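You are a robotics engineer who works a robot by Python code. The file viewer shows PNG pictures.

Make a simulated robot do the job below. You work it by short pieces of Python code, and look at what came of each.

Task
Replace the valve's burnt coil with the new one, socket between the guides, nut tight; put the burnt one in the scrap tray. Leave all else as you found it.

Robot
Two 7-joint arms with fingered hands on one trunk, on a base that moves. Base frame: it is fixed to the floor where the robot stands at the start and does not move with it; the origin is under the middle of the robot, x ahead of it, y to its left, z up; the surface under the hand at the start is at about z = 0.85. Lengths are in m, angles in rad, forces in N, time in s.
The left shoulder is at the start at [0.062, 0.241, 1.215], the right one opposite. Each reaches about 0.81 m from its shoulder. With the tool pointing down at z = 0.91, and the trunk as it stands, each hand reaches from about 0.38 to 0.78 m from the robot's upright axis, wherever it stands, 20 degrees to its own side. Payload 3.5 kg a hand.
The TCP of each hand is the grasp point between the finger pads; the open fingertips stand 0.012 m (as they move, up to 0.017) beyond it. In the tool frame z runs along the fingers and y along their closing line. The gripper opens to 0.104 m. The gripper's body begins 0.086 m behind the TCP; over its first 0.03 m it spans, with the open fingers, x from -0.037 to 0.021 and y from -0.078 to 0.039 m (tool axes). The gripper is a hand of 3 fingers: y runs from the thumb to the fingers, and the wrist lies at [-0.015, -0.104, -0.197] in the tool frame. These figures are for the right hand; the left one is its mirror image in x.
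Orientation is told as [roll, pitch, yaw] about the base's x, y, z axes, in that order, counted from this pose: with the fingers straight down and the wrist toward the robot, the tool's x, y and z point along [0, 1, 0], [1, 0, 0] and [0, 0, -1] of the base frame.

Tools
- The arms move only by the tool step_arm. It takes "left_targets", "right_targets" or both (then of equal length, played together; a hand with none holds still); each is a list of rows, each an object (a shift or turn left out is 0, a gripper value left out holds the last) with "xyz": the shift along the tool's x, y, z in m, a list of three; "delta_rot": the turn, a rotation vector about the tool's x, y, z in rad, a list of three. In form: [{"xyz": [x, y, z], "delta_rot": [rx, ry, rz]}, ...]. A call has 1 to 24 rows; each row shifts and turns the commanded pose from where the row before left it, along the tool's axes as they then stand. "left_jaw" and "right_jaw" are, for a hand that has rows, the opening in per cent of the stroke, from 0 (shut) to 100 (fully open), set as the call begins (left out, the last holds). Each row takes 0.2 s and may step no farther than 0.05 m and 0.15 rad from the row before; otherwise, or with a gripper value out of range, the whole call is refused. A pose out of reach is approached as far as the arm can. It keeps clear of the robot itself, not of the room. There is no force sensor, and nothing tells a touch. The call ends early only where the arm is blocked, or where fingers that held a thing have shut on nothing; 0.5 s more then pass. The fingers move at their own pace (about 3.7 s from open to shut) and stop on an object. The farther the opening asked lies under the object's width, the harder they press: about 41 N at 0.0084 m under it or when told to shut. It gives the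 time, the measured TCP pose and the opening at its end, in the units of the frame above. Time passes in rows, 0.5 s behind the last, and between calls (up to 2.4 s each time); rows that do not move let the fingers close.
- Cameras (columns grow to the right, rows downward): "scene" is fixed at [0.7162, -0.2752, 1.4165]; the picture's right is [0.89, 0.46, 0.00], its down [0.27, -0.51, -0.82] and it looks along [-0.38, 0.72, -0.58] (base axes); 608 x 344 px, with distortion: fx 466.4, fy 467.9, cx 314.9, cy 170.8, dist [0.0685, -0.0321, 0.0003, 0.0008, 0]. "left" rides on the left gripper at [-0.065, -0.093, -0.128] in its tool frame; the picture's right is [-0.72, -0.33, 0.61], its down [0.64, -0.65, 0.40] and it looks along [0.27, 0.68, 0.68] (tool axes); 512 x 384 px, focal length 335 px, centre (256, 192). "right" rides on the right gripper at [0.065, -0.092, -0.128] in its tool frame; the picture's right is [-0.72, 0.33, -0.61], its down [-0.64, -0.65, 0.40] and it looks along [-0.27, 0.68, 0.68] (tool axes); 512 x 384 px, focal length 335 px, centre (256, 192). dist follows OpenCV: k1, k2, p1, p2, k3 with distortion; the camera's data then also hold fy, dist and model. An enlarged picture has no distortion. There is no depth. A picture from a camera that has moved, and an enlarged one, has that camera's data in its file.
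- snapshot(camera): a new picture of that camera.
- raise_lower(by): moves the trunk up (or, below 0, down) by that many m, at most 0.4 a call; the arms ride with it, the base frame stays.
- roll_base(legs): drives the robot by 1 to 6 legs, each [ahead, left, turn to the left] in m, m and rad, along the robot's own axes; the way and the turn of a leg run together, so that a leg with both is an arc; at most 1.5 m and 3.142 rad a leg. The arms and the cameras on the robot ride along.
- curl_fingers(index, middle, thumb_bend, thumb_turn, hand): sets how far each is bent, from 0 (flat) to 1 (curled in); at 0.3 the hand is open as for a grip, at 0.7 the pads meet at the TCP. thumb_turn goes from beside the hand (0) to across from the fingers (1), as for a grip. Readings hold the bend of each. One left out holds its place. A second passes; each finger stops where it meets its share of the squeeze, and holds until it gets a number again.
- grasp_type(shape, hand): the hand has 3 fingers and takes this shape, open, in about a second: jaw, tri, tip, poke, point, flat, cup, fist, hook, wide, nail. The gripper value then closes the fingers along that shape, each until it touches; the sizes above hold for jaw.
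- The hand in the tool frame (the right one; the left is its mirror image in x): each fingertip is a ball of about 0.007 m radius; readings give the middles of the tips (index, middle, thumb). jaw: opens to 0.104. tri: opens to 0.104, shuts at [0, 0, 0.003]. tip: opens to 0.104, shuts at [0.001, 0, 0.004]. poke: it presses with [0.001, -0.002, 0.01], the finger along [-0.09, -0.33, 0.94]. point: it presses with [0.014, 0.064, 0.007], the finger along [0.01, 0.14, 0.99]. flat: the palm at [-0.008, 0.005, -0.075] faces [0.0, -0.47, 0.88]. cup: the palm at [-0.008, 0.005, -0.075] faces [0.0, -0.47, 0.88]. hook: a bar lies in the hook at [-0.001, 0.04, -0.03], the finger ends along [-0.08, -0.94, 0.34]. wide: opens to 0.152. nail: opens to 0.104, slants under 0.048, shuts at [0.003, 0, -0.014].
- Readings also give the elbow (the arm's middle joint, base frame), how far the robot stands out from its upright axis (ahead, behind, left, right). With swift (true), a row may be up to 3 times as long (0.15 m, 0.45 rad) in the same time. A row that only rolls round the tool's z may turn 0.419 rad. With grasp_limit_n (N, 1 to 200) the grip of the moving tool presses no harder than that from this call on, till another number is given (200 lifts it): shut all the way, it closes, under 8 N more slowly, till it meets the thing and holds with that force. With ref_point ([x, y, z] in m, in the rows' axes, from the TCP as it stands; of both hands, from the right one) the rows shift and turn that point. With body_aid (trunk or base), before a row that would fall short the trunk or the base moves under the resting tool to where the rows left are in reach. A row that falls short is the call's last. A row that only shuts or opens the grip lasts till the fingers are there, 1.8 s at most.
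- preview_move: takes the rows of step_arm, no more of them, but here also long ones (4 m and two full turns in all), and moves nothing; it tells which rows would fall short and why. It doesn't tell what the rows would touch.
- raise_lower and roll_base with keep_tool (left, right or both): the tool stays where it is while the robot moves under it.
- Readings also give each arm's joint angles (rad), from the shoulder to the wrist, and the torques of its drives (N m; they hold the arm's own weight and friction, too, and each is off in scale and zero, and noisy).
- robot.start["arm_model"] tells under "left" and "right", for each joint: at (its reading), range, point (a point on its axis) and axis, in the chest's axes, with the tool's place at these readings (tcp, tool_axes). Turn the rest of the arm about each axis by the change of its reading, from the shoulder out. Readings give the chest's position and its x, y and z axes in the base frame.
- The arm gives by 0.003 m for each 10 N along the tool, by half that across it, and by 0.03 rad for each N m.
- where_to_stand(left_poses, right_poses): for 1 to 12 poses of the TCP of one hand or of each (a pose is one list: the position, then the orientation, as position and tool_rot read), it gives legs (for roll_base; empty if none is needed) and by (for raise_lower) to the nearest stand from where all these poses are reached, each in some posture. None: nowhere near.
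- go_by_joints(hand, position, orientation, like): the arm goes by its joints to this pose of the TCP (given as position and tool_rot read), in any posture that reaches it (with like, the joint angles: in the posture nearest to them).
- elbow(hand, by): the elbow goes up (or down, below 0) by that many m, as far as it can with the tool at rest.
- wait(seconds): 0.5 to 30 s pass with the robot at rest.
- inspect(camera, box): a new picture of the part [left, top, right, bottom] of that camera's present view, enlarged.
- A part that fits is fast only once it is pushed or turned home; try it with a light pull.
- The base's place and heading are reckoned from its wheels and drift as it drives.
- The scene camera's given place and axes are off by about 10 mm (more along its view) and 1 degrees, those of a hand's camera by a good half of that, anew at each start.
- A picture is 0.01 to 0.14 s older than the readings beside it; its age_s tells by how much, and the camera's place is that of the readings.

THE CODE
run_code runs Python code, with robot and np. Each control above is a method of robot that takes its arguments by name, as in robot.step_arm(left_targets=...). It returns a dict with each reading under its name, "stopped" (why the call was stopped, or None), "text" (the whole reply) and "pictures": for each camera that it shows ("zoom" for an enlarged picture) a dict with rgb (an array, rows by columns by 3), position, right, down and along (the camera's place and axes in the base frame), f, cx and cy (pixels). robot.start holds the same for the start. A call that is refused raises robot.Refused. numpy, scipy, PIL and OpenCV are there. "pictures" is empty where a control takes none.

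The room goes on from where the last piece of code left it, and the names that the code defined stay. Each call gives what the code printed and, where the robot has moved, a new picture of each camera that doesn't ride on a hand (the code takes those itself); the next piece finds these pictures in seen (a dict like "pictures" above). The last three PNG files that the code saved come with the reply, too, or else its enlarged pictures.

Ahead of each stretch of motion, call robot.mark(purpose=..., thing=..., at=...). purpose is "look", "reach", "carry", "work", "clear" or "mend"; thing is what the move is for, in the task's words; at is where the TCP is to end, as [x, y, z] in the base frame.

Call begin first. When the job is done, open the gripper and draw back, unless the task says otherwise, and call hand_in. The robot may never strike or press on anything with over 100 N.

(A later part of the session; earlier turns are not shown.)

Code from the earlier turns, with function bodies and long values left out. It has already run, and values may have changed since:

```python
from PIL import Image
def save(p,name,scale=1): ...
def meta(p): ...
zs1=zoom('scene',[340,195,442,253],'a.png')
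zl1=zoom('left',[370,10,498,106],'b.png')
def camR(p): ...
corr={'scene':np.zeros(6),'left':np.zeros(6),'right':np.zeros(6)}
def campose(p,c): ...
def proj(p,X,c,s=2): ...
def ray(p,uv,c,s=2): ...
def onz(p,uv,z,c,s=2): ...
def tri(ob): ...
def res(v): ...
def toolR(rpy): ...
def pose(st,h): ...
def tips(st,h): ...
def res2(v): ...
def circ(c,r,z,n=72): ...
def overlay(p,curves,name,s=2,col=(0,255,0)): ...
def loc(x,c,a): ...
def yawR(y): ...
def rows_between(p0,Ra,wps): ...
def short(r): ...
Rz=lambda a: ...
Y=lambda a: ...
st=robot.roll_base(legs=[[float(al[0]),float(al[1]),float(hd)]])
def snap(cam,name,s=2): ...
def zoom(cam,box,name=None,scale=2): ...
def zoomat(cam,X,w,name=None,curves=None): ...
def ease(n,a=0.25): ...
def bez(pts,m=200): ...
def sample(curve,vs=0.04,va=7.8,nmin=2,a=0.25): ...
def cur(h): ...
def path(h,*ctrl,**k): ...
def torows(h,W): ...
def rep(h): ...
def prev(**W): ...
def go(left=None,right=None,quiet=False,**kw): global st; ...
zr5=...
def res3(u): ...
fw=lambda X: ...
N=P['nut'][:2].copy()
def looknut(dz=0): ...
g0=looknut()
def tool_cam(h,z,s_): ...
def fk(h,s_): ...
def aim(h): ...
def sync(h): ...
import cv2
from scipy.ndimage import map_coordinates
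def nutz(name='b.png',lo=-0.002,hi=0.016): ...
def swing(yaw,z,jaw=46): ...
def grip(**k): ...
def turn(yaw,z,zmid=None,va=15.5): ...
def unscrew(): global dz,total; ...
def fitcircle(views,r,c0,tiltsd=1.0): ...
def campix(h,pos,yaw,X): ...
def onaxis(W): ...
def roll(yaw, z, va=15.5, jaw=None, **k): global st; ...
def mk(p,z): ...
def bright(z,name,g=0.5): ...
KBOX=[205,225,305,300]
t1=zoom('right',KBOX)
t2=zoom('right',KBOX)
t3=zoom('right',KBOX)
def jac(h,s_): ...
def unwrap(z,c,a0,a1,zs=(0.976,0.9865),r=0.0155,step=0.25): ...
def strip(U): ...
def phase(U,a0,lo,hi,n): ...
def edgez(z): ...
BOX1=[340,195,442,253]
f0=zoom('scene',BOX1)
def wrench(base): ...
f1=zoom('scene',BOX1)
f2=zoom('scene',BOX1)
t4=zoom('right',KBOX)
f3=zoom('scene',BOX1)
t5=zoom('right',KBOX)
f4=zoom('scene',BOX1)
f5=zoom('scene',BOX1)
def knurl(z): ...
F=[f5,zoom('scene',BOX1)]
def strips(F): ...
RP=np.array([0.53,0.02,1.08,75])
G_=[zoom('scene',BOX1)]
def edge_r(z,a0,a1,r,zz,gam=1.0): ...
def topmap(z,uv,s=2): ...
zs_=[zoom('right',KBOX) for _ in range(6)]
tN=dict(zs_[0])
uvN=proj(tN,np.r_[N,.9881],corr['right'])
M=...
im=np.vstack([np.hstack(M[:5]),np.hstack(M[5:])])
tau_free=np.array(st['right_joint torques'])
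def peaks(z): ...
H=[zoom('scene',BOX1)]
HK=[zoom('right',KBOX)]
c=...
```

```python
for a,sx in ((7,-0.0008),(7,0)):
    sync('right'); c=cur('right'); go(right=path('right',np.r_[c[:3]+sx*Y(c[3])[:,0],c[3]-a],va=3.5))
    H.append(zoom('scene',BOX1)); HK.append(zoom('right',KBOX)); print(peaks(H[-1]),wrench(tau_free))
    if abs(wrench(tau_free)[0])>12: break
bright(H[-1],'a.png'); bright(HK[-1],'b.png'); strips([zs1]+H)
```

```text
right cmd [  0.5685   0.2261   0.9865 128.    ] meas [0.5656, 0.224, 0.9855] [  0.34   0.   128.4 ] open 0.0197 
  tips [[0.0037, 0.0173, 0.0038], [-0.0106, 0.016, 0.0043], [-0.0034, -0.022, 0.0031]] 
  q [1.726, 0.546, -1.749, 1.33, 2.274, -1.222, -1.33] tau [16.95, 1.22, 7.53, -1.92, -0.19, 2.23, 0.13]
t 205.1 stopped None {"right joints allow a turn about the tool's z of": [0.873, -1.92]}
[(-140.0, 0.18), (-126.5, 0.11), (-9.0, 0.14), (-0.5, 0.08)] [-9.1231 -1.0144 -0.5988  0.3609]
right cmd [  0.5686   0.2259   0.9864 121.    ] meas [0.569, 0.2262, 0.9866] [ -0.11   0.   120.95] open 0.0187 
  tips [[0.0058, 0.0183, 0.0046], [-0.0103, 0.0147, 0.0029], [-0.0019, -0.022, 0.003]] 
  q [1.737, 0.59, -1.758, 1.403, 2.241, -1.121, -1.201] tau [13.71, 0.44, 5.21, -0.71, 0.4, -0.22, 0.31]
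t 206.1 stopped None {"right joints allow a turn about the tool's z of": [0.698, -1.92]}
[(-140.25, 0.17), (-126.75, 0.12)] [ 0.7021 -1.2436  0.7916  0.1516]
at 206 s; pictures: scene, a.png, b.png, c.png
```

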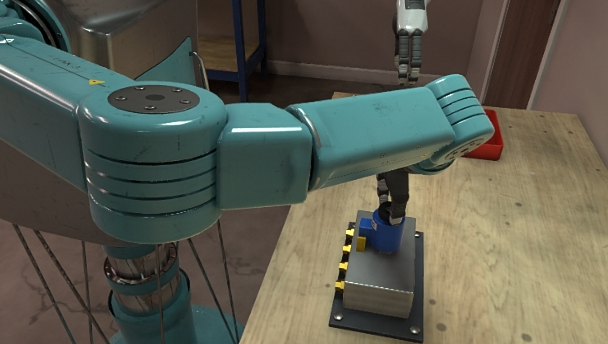

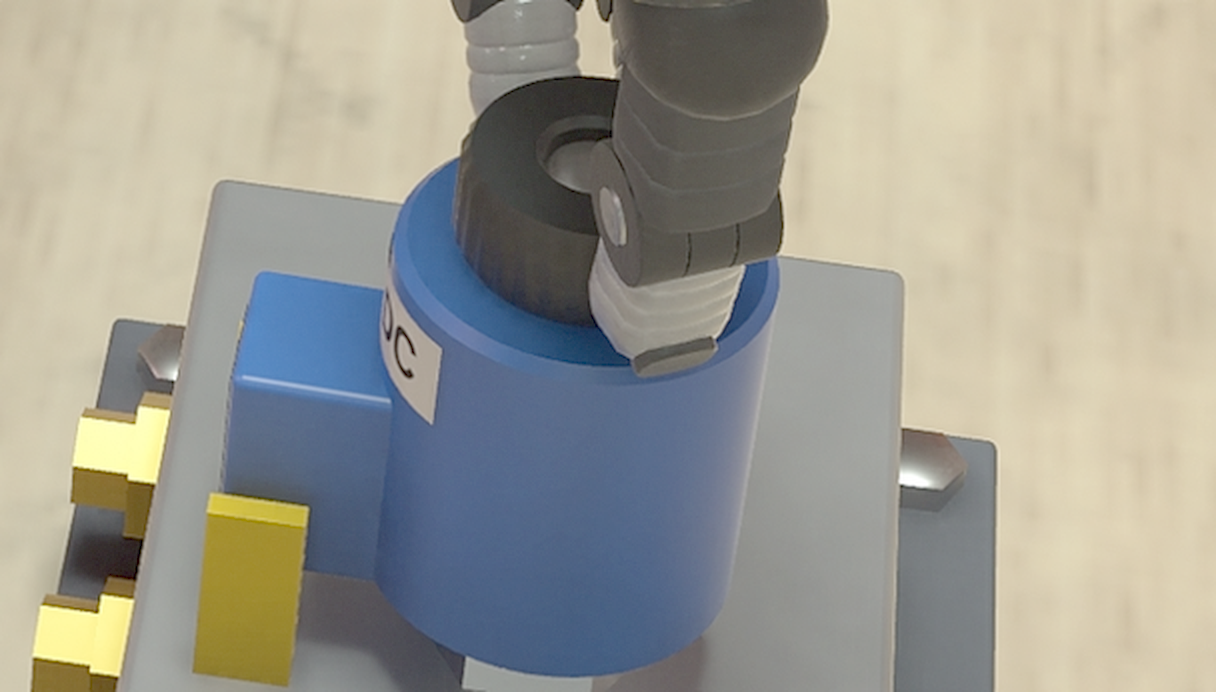

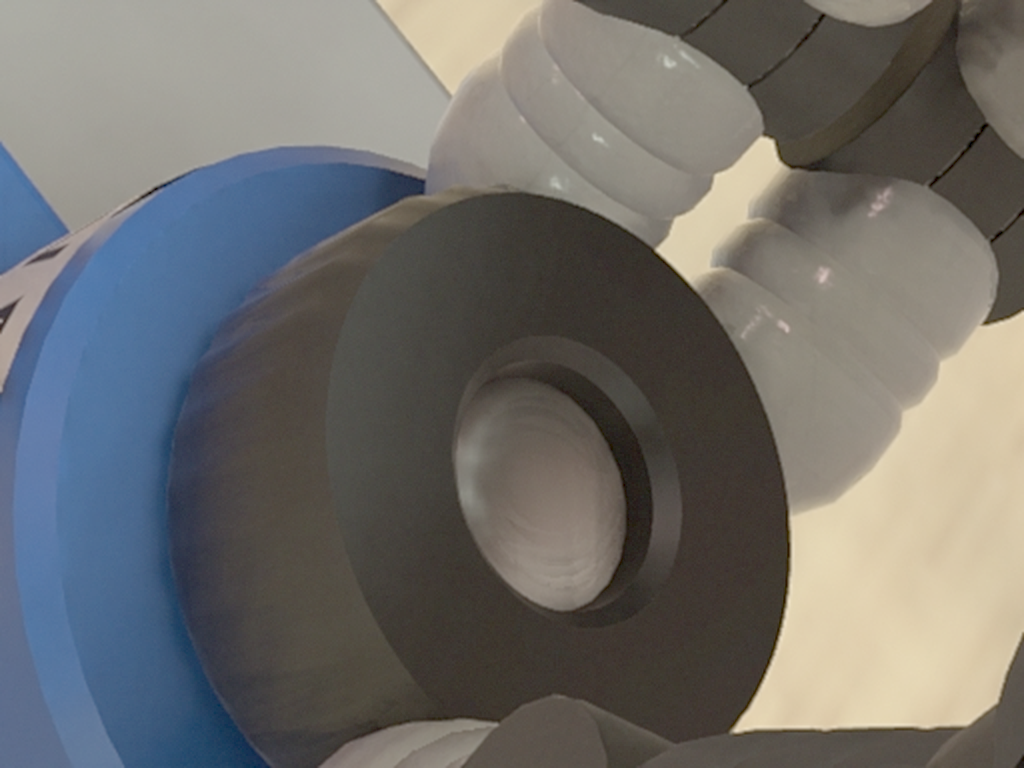

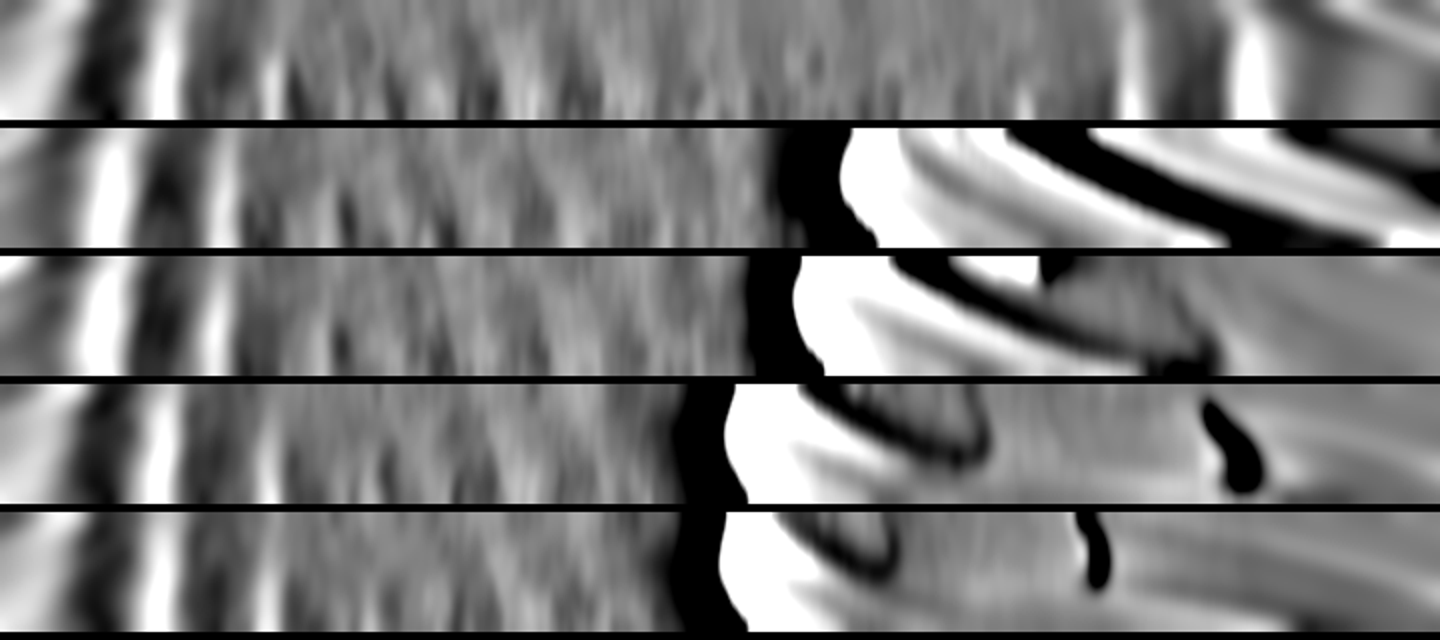

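```python
c=cur('right')
robot.mark(purpose='clear',thing='nut',at=RP[:3].tolist())
go(right=[np.r_[c[:3],c[3]-k] for k in (0.5,1,2,3,4)],right_jaw=62)
H.append(zoom('scene',BOX1)); print(peaks(H[-1]),peaks(zs1)); bright(H[-1],'a.png'); strips([zs1]+H[-2:])
```

```text
right cmd [  0.5686   0.2259   0.9864 117.    ] meas [0.5689, 0.2259, 0.9864] [ -0.06  -0.06 116.77] open 0.0635 
  tips [[0.006, 0.0402, 0.0034], [-0.0108, 0.0387, 0.0041], [-0.0001, -0.0405, 0.0028]] 
  q [1.768, 0.613, -1.801, 1.45, 2.246, -1.047, -1.133] tau [13.35, -0.45, 6.02, -0.07, 0.53, 0.26, 0.08]
t 207.6 stopped None {"right joints allow a turn about the tool's z of": [0.698, -2.094]}
[(-140.0, 0.18), (-126.5, 0.12)] [(-139.5, 0.18), (-126.0, 0.11), (-18.75, 0.13), (-3.75, 0.18)]
at 208 s; pictures: scene, a.png, c.png
```

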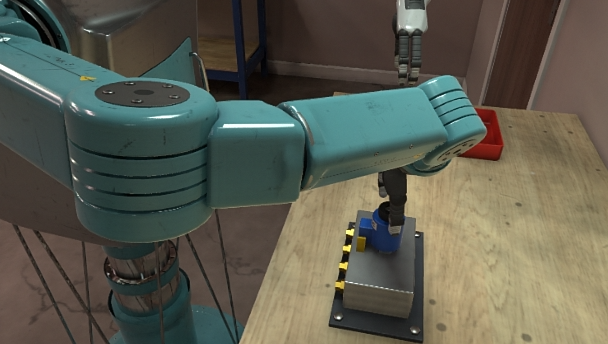

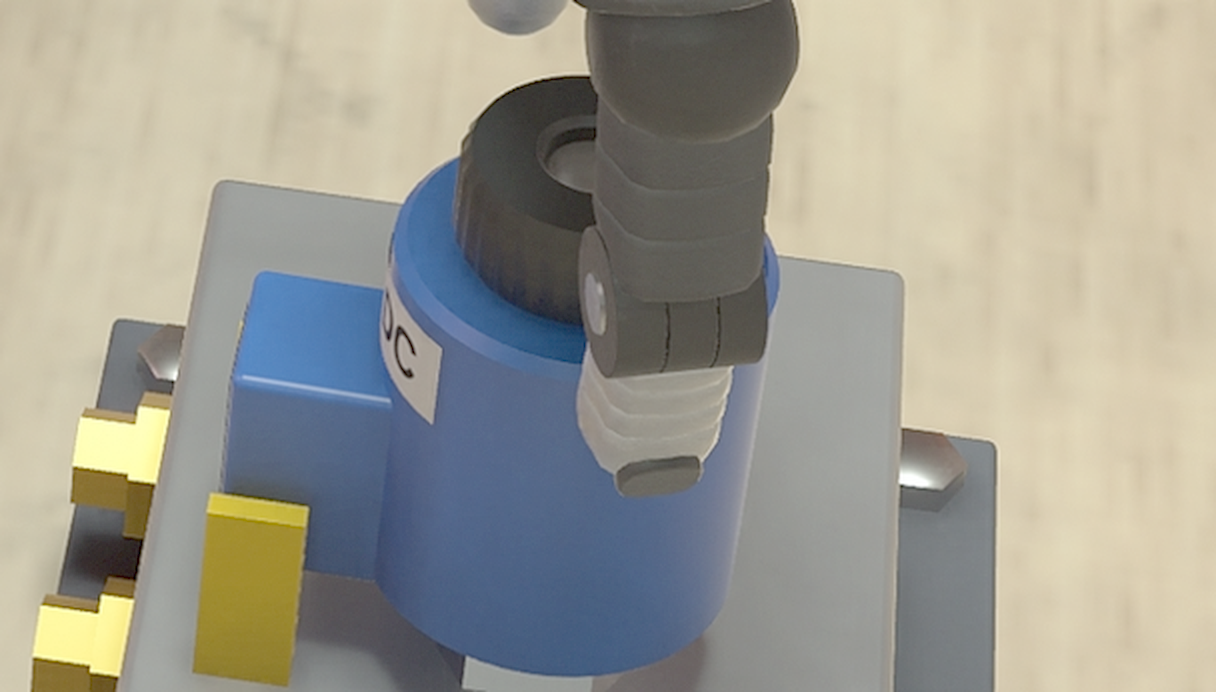

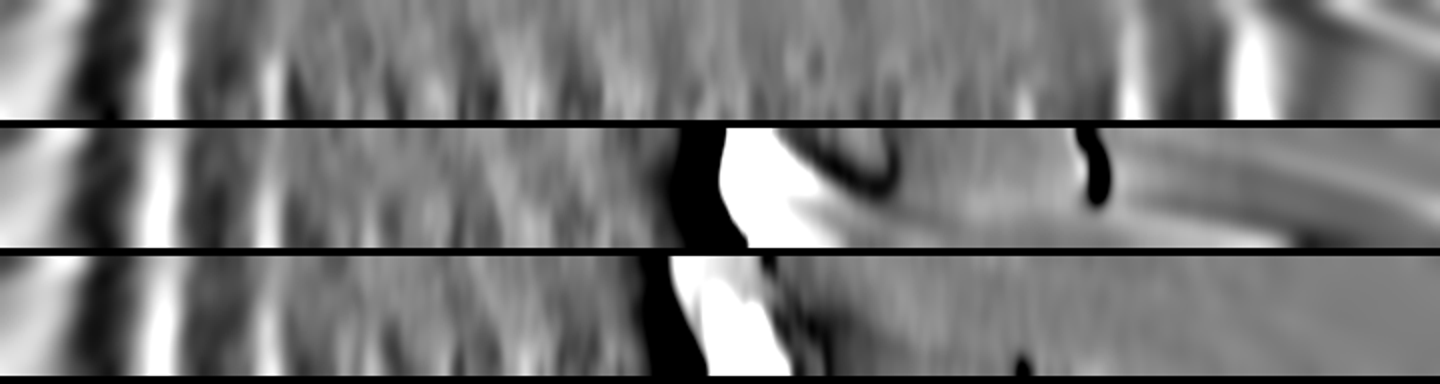

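```python
sync('right'); c=cur('right')
RP=np.array([0.52,0.0,1.04,50])
W=path('right',np.r_[c[:2],1.07,c[3]],np.r_[c[:2]+[-0.005,-0.05],1.07,105],RP)
if prev(right=W):
    robot.mark(purpose='clear',thing='nut',at=RP[:3].tolist())
    go(right=W,right_jaw=100)
e1=zoom('scene',BOX1,'a.png'); print(peaks(e1),peaks(zs1),edge_r(e1,80,135,.0152,.9881),edge_r(zs1,80,135,.0152,.9881))
zoom('scene',[400,90,540,170],'b.png'); zoomat('left',np.r_[N+[-0.015,0],.95],150,'c.png')
```

```text
preview: ['every row is in reach']
right cmd [ 0.52  0.    1.04 50.  ] meas [0.519, -0.0005, 1.0414] [-0.17 -0.17 49.62] open 0.1038 
  tips [[0.0072, 0.0588, 0.0027], [-0.0107, 0.0588, 0.0033], [0.0002, -0.0604, 0.0021]] 
  q [2.168, 1.614, -1.953, 2.332, 1.515, -1.014, 0.176] tau [4.14, -4.34, 5.87, 0.03, 0.03, 0.68, 0.07]
t 210.5 stopped None {"right joints allow a turn about the tool's z of": [0.524, -3.491]}
[(-139.75, 0.17), (-126.5, 0.12), (-32.25, 0.05), (-19.0, 0.13), (-4.25, 0.18)] [(-139.5, 0.18), (-126.0, 0.11), (-18.75, 0.13), (-3.75, 0.18)] (0.073, 43, 148) (0.109, 43, 155)
at 211 s; pictures: scene, a.png, b.png, c.png
```

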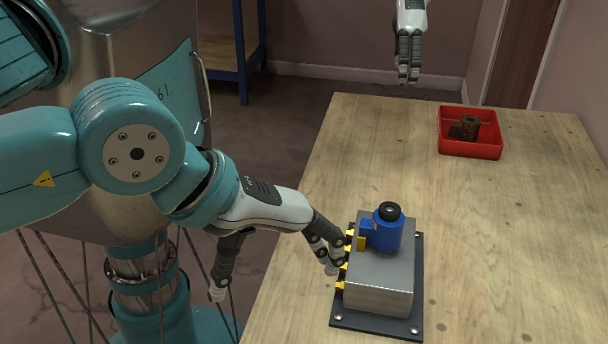

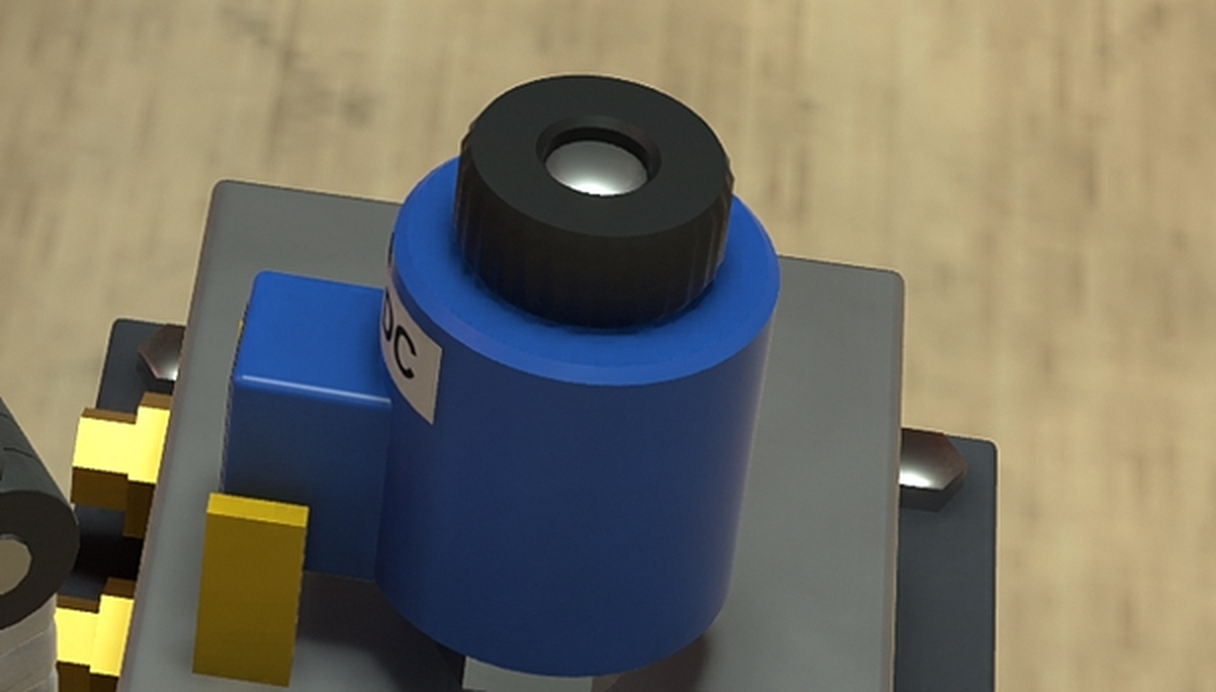

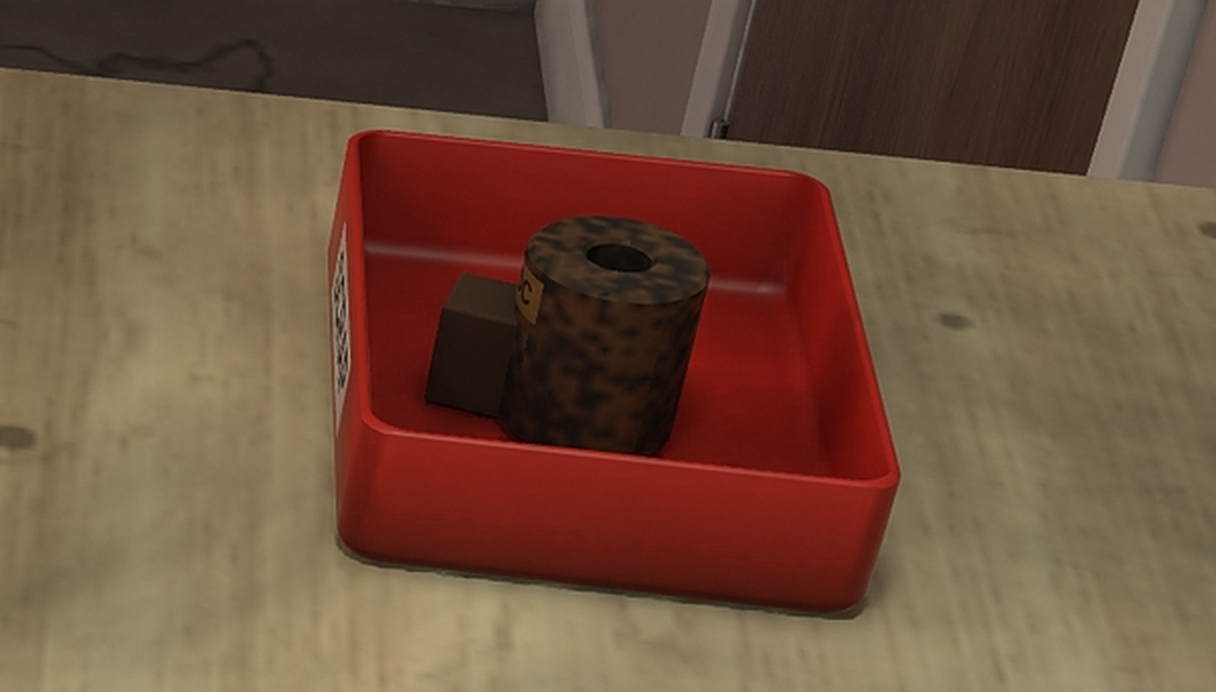

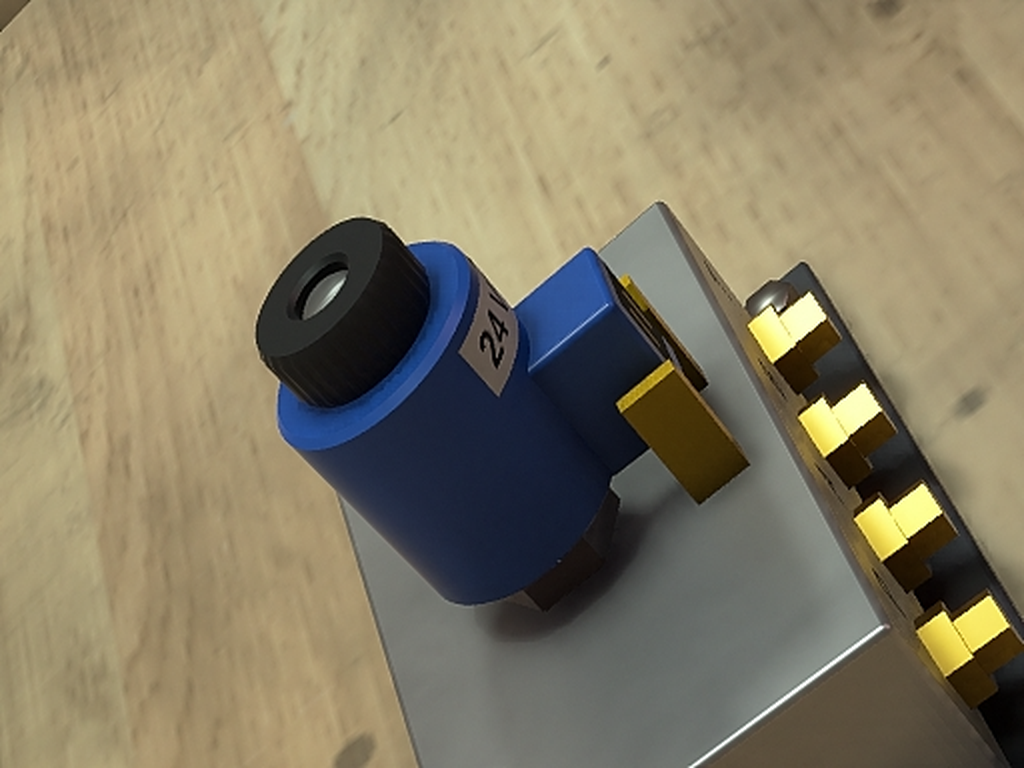

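Request:
hand_in()

```text
Handed in.
```

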